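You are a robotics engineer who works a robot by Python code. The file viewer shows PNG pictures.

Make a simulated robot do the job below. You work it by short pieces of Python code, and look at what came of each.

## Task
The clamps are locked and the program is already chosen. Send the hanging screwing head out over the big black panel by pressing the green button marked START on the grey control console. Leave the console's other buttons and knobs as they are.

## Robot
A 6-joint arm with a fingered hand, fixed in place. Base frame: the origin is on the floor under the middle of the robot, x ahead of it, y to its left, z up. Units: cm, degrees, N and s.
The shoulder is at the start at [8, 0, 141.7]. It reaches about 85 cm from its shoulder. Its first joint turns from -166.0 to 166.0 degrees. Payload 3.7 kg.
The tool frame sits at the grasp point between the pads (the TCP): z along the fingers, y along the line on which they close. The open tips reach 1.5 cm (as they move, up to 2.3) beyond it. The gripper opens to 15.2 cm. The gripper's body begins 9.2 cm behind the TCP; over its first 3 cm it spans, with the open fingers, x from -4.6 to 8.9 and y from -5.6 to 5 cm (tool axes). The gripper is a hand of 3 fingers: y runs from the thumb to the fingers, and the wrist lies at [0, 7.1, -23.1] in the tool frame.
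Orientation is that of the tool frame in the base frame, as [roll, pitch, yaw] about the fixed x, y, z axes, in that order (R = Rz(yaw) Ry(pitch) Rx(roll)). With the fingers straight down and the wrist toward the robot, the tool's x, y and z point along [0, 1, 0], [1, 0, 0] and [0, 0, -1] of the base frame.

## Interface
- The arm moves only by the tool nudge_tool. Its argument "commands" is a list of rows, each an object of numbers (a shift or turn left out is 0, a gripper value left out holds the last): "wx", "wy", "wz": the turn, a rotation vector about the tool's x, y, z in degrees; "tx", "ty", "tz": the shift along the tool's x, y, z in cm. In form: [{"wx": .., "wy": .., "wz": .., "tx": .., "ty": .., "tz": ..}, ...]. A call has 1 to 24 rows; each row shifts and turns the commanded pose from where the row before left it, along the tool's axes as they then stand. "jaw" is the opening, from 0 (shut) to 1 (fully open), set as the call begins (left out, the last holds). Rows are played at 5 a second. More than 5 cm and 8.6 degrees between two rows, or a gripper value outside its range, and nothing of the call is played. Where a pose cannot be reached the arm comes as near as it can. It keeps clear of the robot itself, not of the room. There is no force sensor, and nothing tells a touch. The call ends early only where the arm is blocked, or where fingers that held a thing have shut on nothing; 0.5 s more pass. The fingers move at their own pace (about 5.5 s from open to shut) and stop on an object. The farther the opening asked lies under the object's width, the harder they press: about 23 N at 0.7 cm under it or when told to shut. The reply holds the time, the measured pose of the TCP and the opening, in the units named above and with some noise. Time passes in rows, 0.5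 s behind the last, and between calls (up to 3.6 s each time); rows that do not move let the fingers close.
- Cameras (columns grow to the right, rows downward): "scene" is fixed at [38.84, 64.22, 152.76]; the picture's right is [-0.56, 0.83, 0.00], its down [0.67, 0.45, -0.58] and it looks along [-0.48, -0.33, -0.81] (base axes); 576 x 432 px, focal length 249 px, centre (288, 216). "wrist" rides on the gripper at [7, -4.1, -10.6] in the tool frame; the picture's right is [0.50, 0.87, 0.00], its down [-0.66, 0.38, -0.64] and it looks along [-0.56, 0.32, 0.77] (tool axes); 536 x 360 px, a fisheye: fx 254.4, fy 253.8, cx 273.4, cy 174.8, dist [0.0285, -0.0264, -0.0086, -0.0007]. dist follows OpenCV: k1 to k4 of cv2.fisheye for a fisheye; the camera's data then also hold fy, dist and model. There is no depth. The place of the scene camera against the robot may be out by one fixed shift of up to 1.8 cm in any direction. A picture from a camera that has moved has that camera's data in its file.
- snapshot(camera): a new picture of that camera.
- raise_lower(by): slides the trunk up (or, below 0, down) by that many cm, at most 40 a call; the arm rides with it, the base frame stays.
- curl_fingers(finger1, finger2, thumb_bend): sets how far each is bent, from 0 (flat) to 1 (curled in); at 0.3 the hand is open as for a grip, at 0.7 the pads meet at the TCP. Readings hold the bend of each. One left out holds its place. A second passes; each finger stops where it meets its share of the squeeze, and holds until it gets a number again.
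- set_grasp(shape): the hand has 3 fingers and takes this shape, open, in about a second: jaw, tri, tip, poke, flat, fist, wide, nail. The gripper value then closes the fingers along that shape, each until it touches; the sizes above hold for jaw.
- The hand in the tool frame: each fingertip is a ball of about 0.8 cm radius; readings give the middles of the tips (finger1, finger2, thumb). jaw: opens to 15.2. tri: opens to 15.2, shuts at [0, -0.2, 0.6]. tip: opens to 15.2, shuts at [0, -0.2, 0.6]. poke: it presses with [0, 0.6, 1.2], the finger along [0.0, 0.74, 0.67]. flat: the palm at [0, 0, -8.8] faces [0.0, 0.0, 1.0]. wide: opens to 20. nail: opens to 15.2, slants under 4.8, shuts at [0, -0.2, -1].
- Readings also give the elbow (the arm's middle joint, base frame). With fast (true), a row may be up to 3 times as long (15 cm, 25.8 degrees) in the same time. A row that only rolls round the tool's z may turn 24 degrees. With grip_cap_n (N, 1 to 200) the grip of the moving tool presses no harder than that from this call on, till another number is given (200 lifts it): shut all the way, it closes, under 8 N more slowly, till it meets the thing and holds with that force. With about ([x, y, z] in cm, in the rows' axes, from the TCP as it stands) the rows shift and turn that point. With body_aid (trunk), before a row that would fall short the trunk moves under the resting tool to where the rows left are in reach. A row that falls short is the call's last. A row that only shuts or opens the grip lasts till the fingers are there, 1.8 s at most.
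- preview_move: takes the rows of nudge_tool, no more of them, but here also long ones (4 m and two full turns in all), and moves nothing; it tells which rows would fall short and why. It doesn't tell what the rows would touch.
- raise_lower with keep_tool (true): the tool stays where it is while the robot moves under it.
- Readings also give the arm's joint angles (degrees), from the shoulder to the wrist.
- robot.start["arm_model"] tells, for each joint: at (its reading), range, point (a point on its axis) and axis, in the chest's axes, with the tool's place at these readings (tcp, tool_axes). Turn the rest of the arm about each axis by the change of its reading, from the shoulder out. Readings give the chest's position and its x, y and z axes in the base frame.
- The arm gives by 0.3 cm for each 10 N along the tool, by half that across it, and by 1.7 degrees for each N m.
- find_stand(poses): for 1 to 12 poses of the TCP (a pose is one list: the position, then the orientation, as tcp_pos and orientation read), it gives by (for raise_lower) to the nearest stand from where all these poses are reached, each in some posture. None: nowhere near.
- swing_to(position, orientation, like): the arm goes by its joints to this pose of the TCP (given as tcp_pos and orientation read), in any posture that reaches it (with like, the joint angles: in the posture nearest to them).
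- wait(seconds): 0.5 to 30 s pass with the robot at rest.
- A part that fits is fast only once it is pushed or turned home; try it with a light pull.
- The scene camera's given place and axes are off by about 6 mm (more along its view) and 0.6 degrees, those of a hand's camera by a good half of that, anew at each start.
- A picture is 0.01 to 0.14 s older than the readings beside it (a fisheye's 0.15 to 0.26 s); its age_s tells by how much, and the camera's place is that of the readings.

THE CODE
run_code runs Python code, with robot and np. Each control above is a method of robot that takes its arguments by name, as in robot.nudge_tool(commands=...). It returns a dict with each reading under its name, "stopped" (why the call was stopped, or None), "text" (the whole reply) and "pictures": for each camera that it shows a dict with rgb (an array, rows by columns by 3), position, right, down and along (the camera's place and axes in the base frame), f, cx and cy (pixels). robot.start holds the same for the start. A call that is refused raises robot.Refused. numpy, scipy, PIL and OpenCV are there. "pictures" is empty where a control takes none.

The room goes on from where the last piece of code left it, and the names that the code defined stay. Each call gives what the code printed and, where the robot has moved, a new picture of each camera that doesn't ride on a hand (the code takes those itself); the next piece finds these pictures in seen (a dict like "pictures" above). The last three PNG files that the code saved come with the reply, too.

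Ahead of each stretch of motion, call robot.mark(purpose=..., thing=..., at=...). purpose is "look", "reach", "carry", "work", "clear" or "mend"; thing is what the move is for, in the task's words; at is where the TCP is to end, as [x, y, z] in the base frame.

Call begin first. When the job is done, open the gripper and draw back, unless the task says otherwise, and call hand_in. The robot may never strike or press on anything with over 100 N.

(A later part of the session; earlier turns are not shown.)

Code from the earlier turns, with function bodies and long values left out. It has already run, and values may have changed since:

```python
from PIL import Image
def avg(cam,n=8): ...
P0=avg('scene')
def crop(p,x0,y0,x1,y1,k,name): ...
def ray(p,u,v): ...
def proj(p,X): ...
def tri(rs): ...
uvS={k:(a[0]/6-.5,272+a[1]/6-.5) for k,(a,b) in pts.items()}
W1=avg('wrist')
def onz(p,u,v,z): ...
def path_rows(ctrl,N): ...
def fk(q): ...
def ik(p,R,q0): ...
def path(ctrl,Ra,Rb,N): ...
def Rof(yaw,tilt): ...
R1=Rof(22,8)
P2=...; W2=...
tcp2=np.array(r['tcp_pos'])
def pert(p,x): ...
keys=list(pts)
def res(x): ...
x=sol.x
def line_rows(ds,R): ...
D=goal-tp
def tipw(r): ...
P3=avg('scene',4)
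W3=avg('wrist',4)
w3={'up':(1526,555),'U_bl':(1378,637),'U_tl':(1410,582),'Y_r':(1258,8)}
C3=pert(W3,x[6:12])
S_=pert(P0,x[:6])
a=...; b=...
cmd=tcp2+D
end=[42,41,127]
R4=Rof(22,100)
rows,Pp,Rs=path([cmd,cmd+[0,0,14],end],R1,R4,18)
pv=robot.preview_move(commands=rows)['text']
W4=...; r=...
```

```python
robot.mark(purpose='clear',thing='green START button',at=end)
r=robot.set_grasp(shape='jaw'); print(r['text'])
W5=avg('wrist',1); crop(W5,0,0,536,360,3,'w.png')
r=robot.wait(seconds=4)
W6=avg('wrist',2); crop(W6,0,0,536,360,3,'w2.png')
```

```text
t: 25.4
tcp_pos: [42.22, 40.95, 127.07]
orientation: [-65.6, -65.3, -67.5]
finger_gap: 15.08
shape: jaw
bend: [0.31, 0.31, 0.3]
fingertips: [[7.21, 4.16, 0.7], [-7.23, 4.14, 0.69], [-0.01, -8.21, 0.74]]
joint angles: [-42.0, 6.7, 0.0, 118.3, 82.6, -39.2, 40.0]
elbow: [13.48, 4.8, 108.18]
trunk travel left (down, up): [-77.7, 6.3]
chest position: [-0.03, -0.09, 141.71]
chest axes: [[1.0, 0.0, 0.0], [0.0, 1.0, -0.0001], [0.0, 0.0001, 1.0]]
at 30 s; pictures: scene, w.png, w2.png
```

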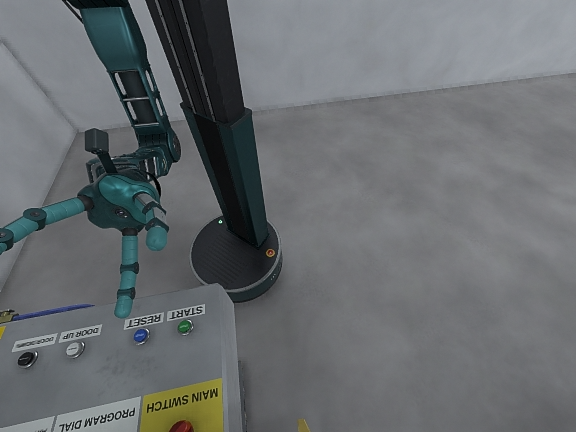

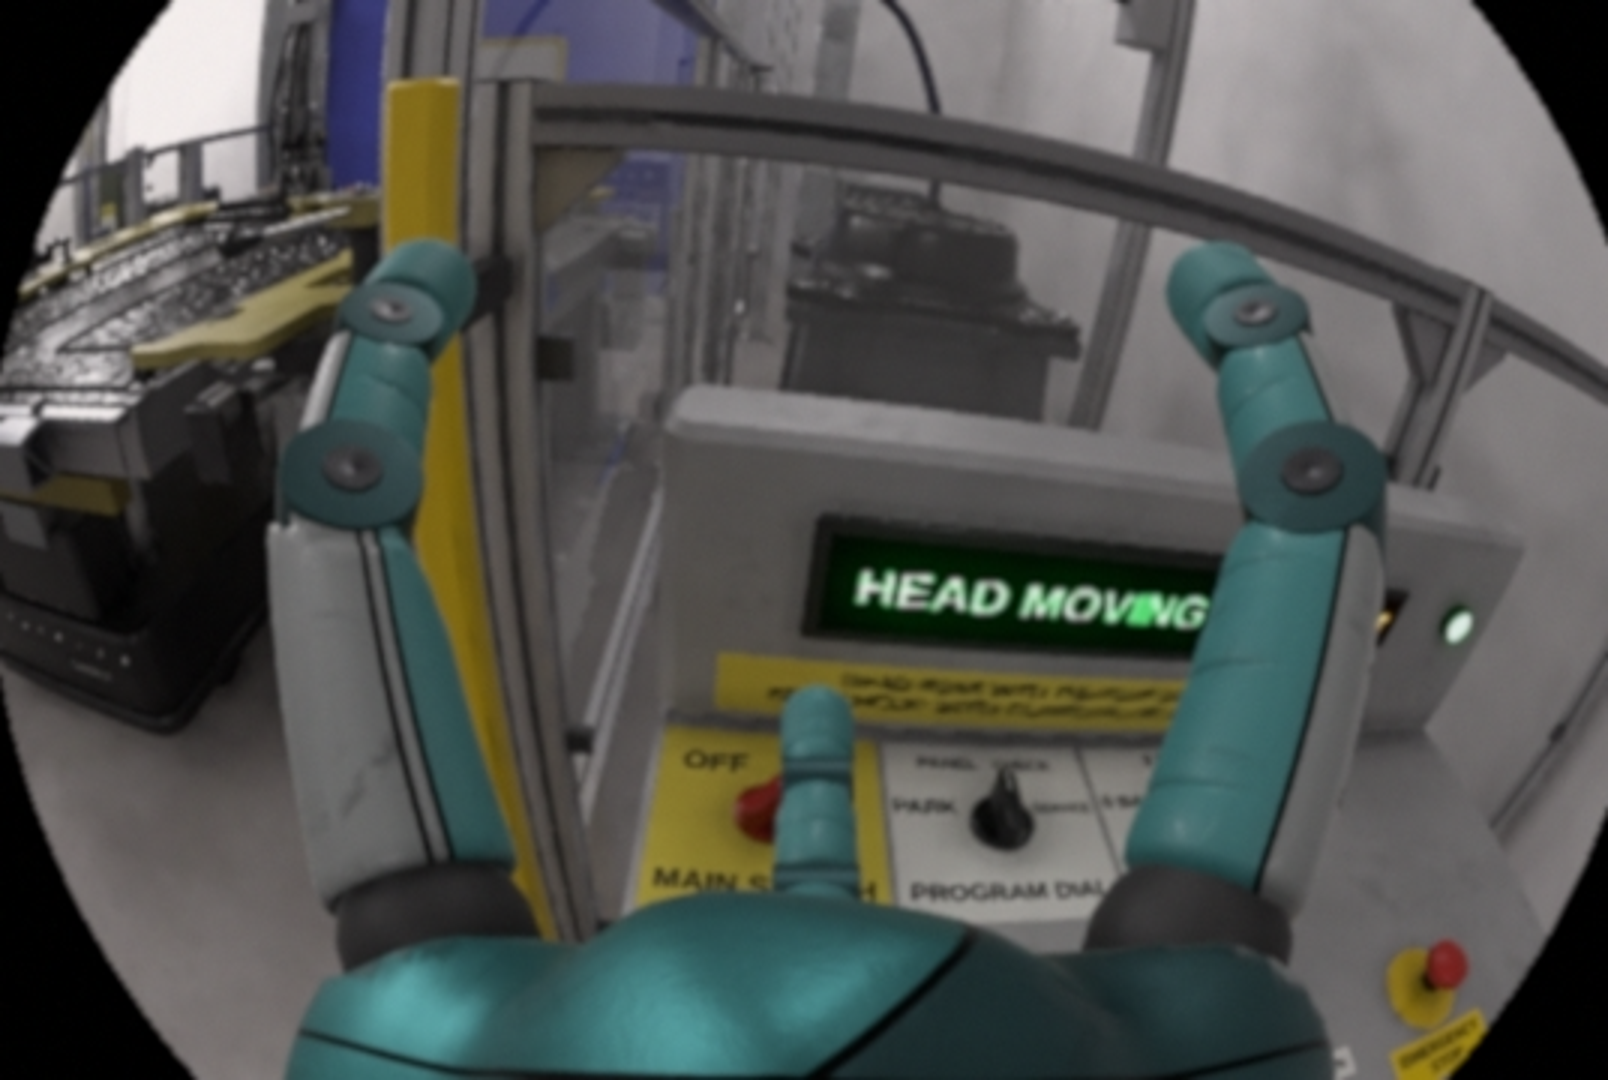

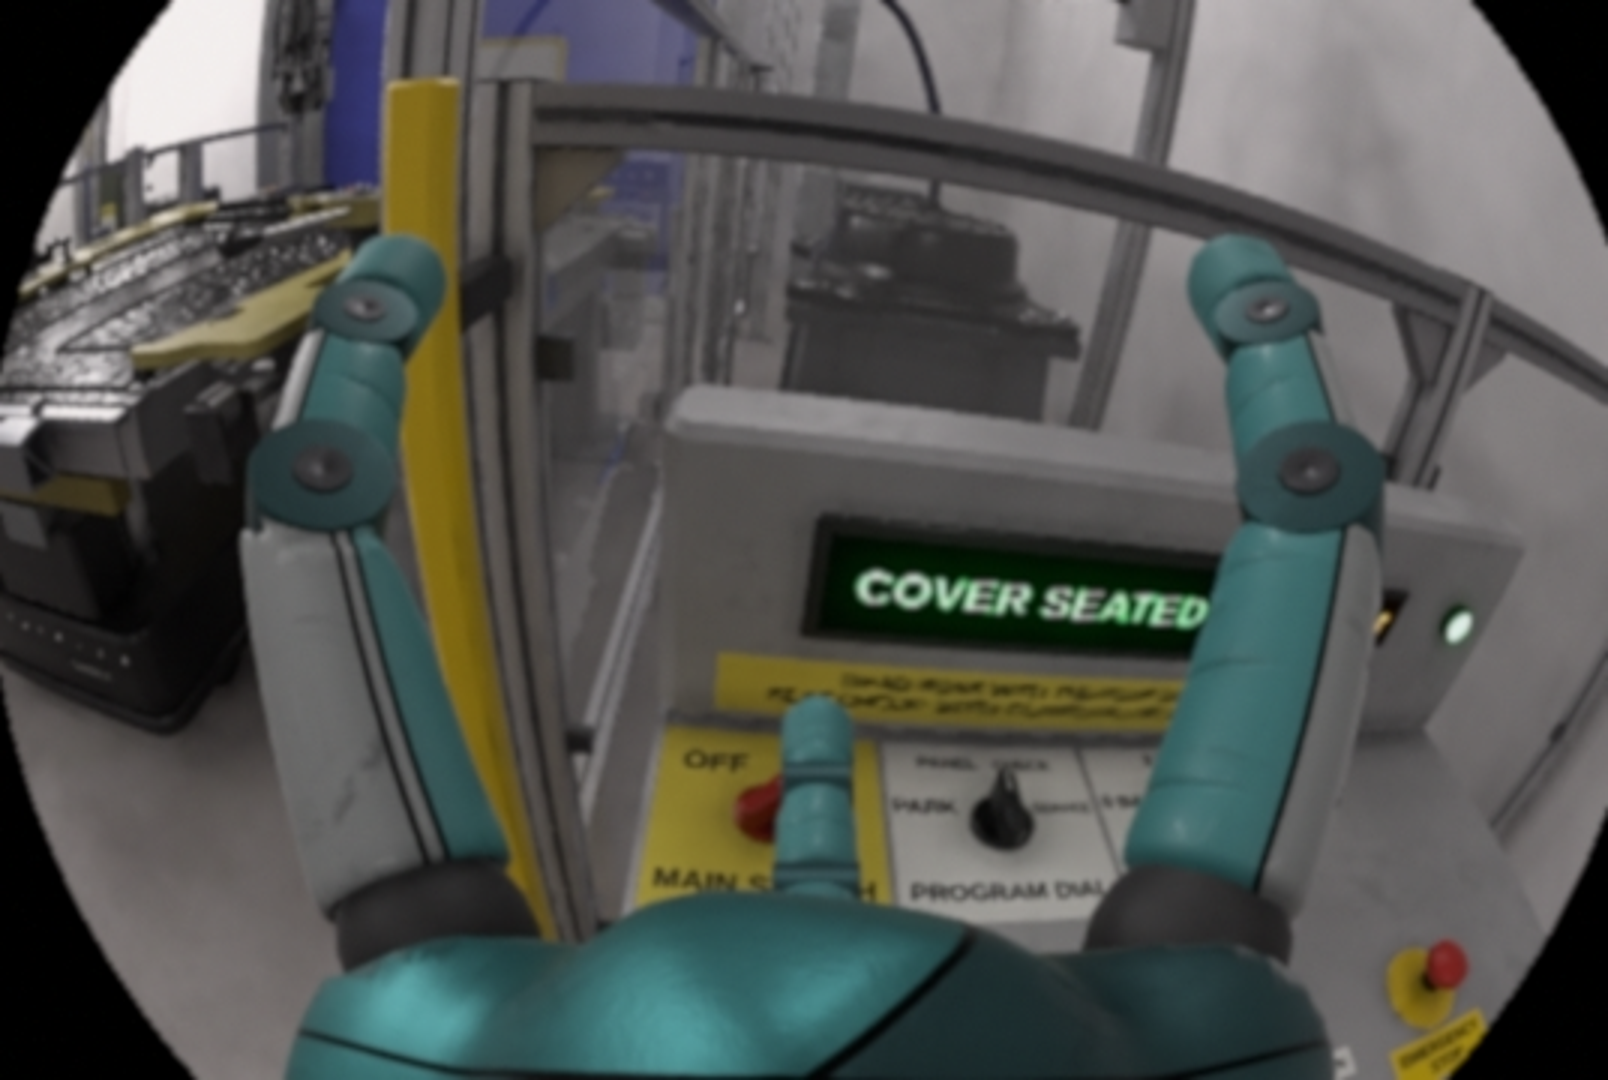

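```python
r=robot.wait(seconds=2)
W7=avg('wrist',3); P7=avg('scene',3); crop(W7,0,0,536,360,2,'w.png')
Image.fromarray(np.hstack([p['rgb'][0:130,20:150] for p in(W4,W6,W7)])).resize((1560,520),Image.BICUBIC).save('w2.png')
Image.fromarray(np.vstack([p['rgb'][300:432,0:250] for p in(P0,P7)])).resize((1000,1056),Image.BICUBIC).save('s.png')
```

```text
at 32 s; pictures: scene, w.png, w2.png, s.png
```

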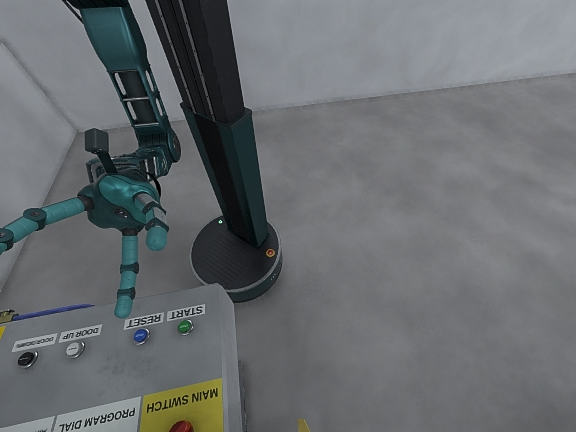

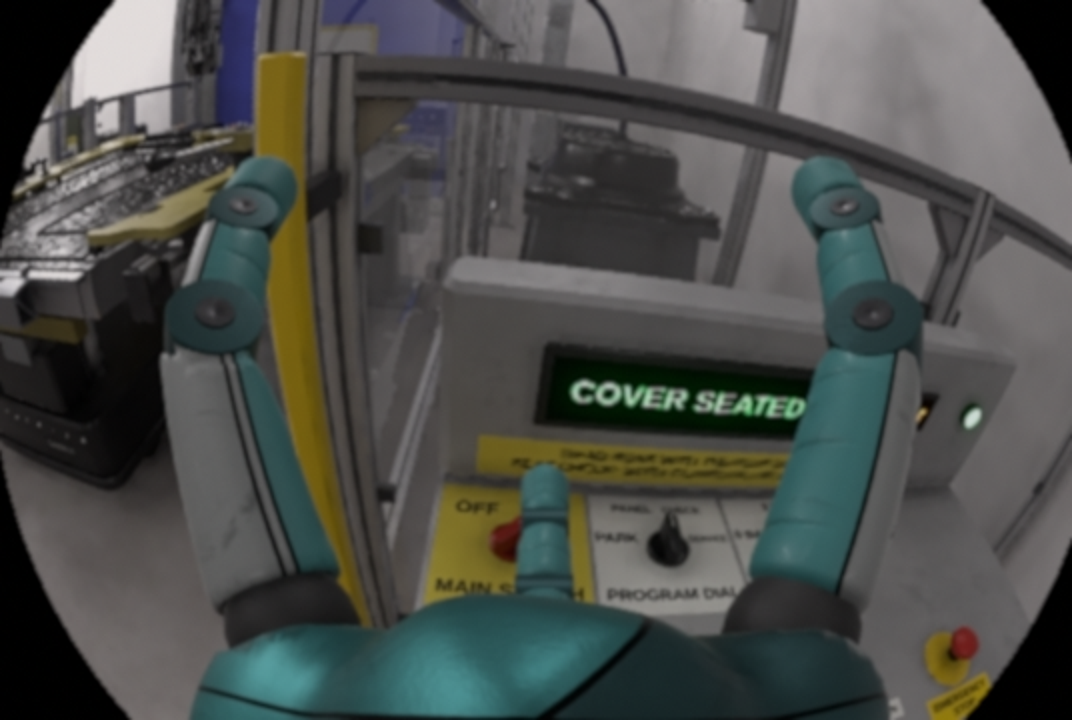

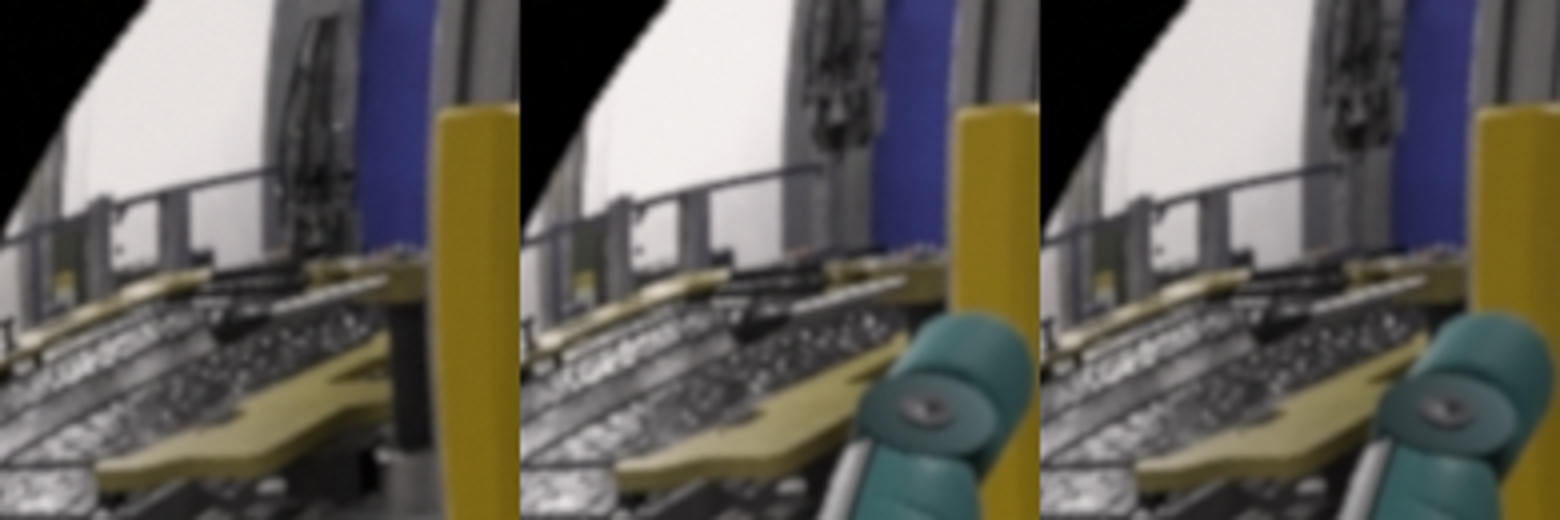

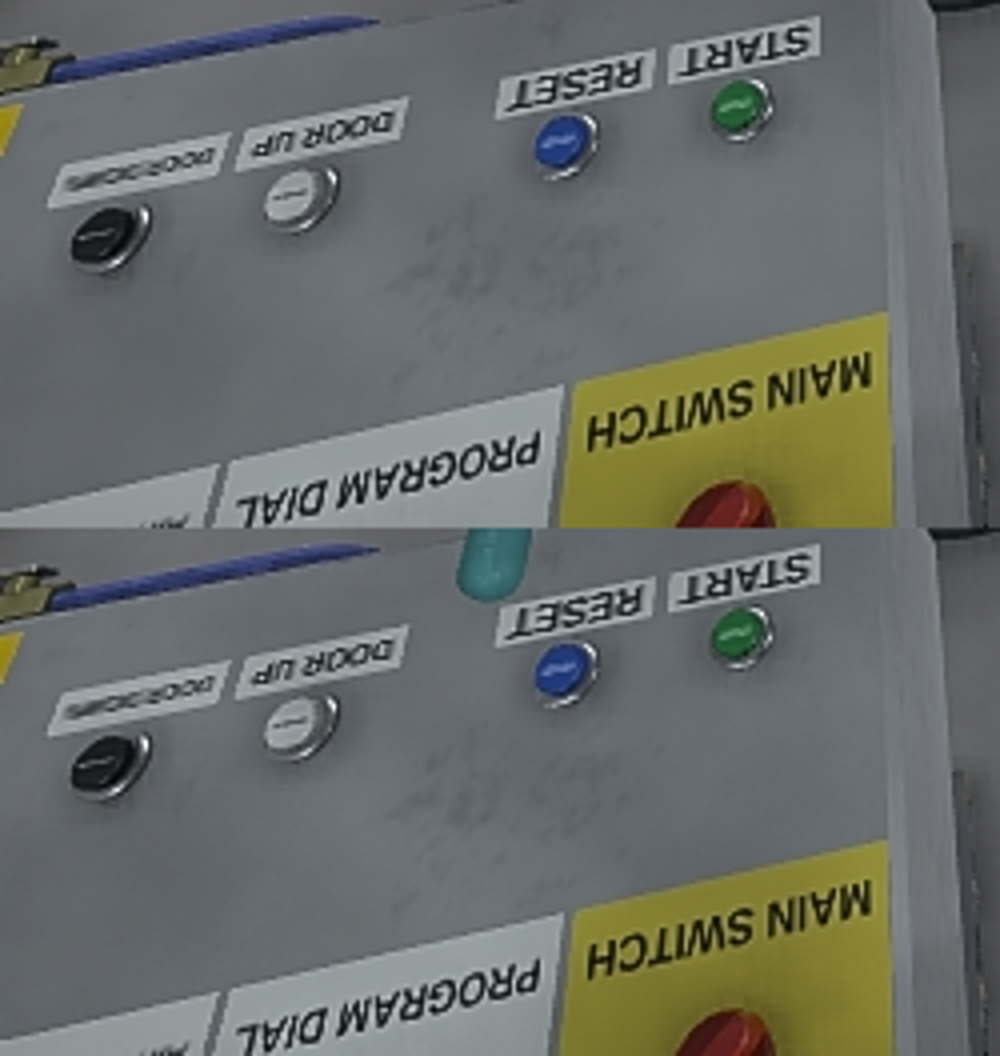

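Request:
hand_in()

```text
Handed in.
```

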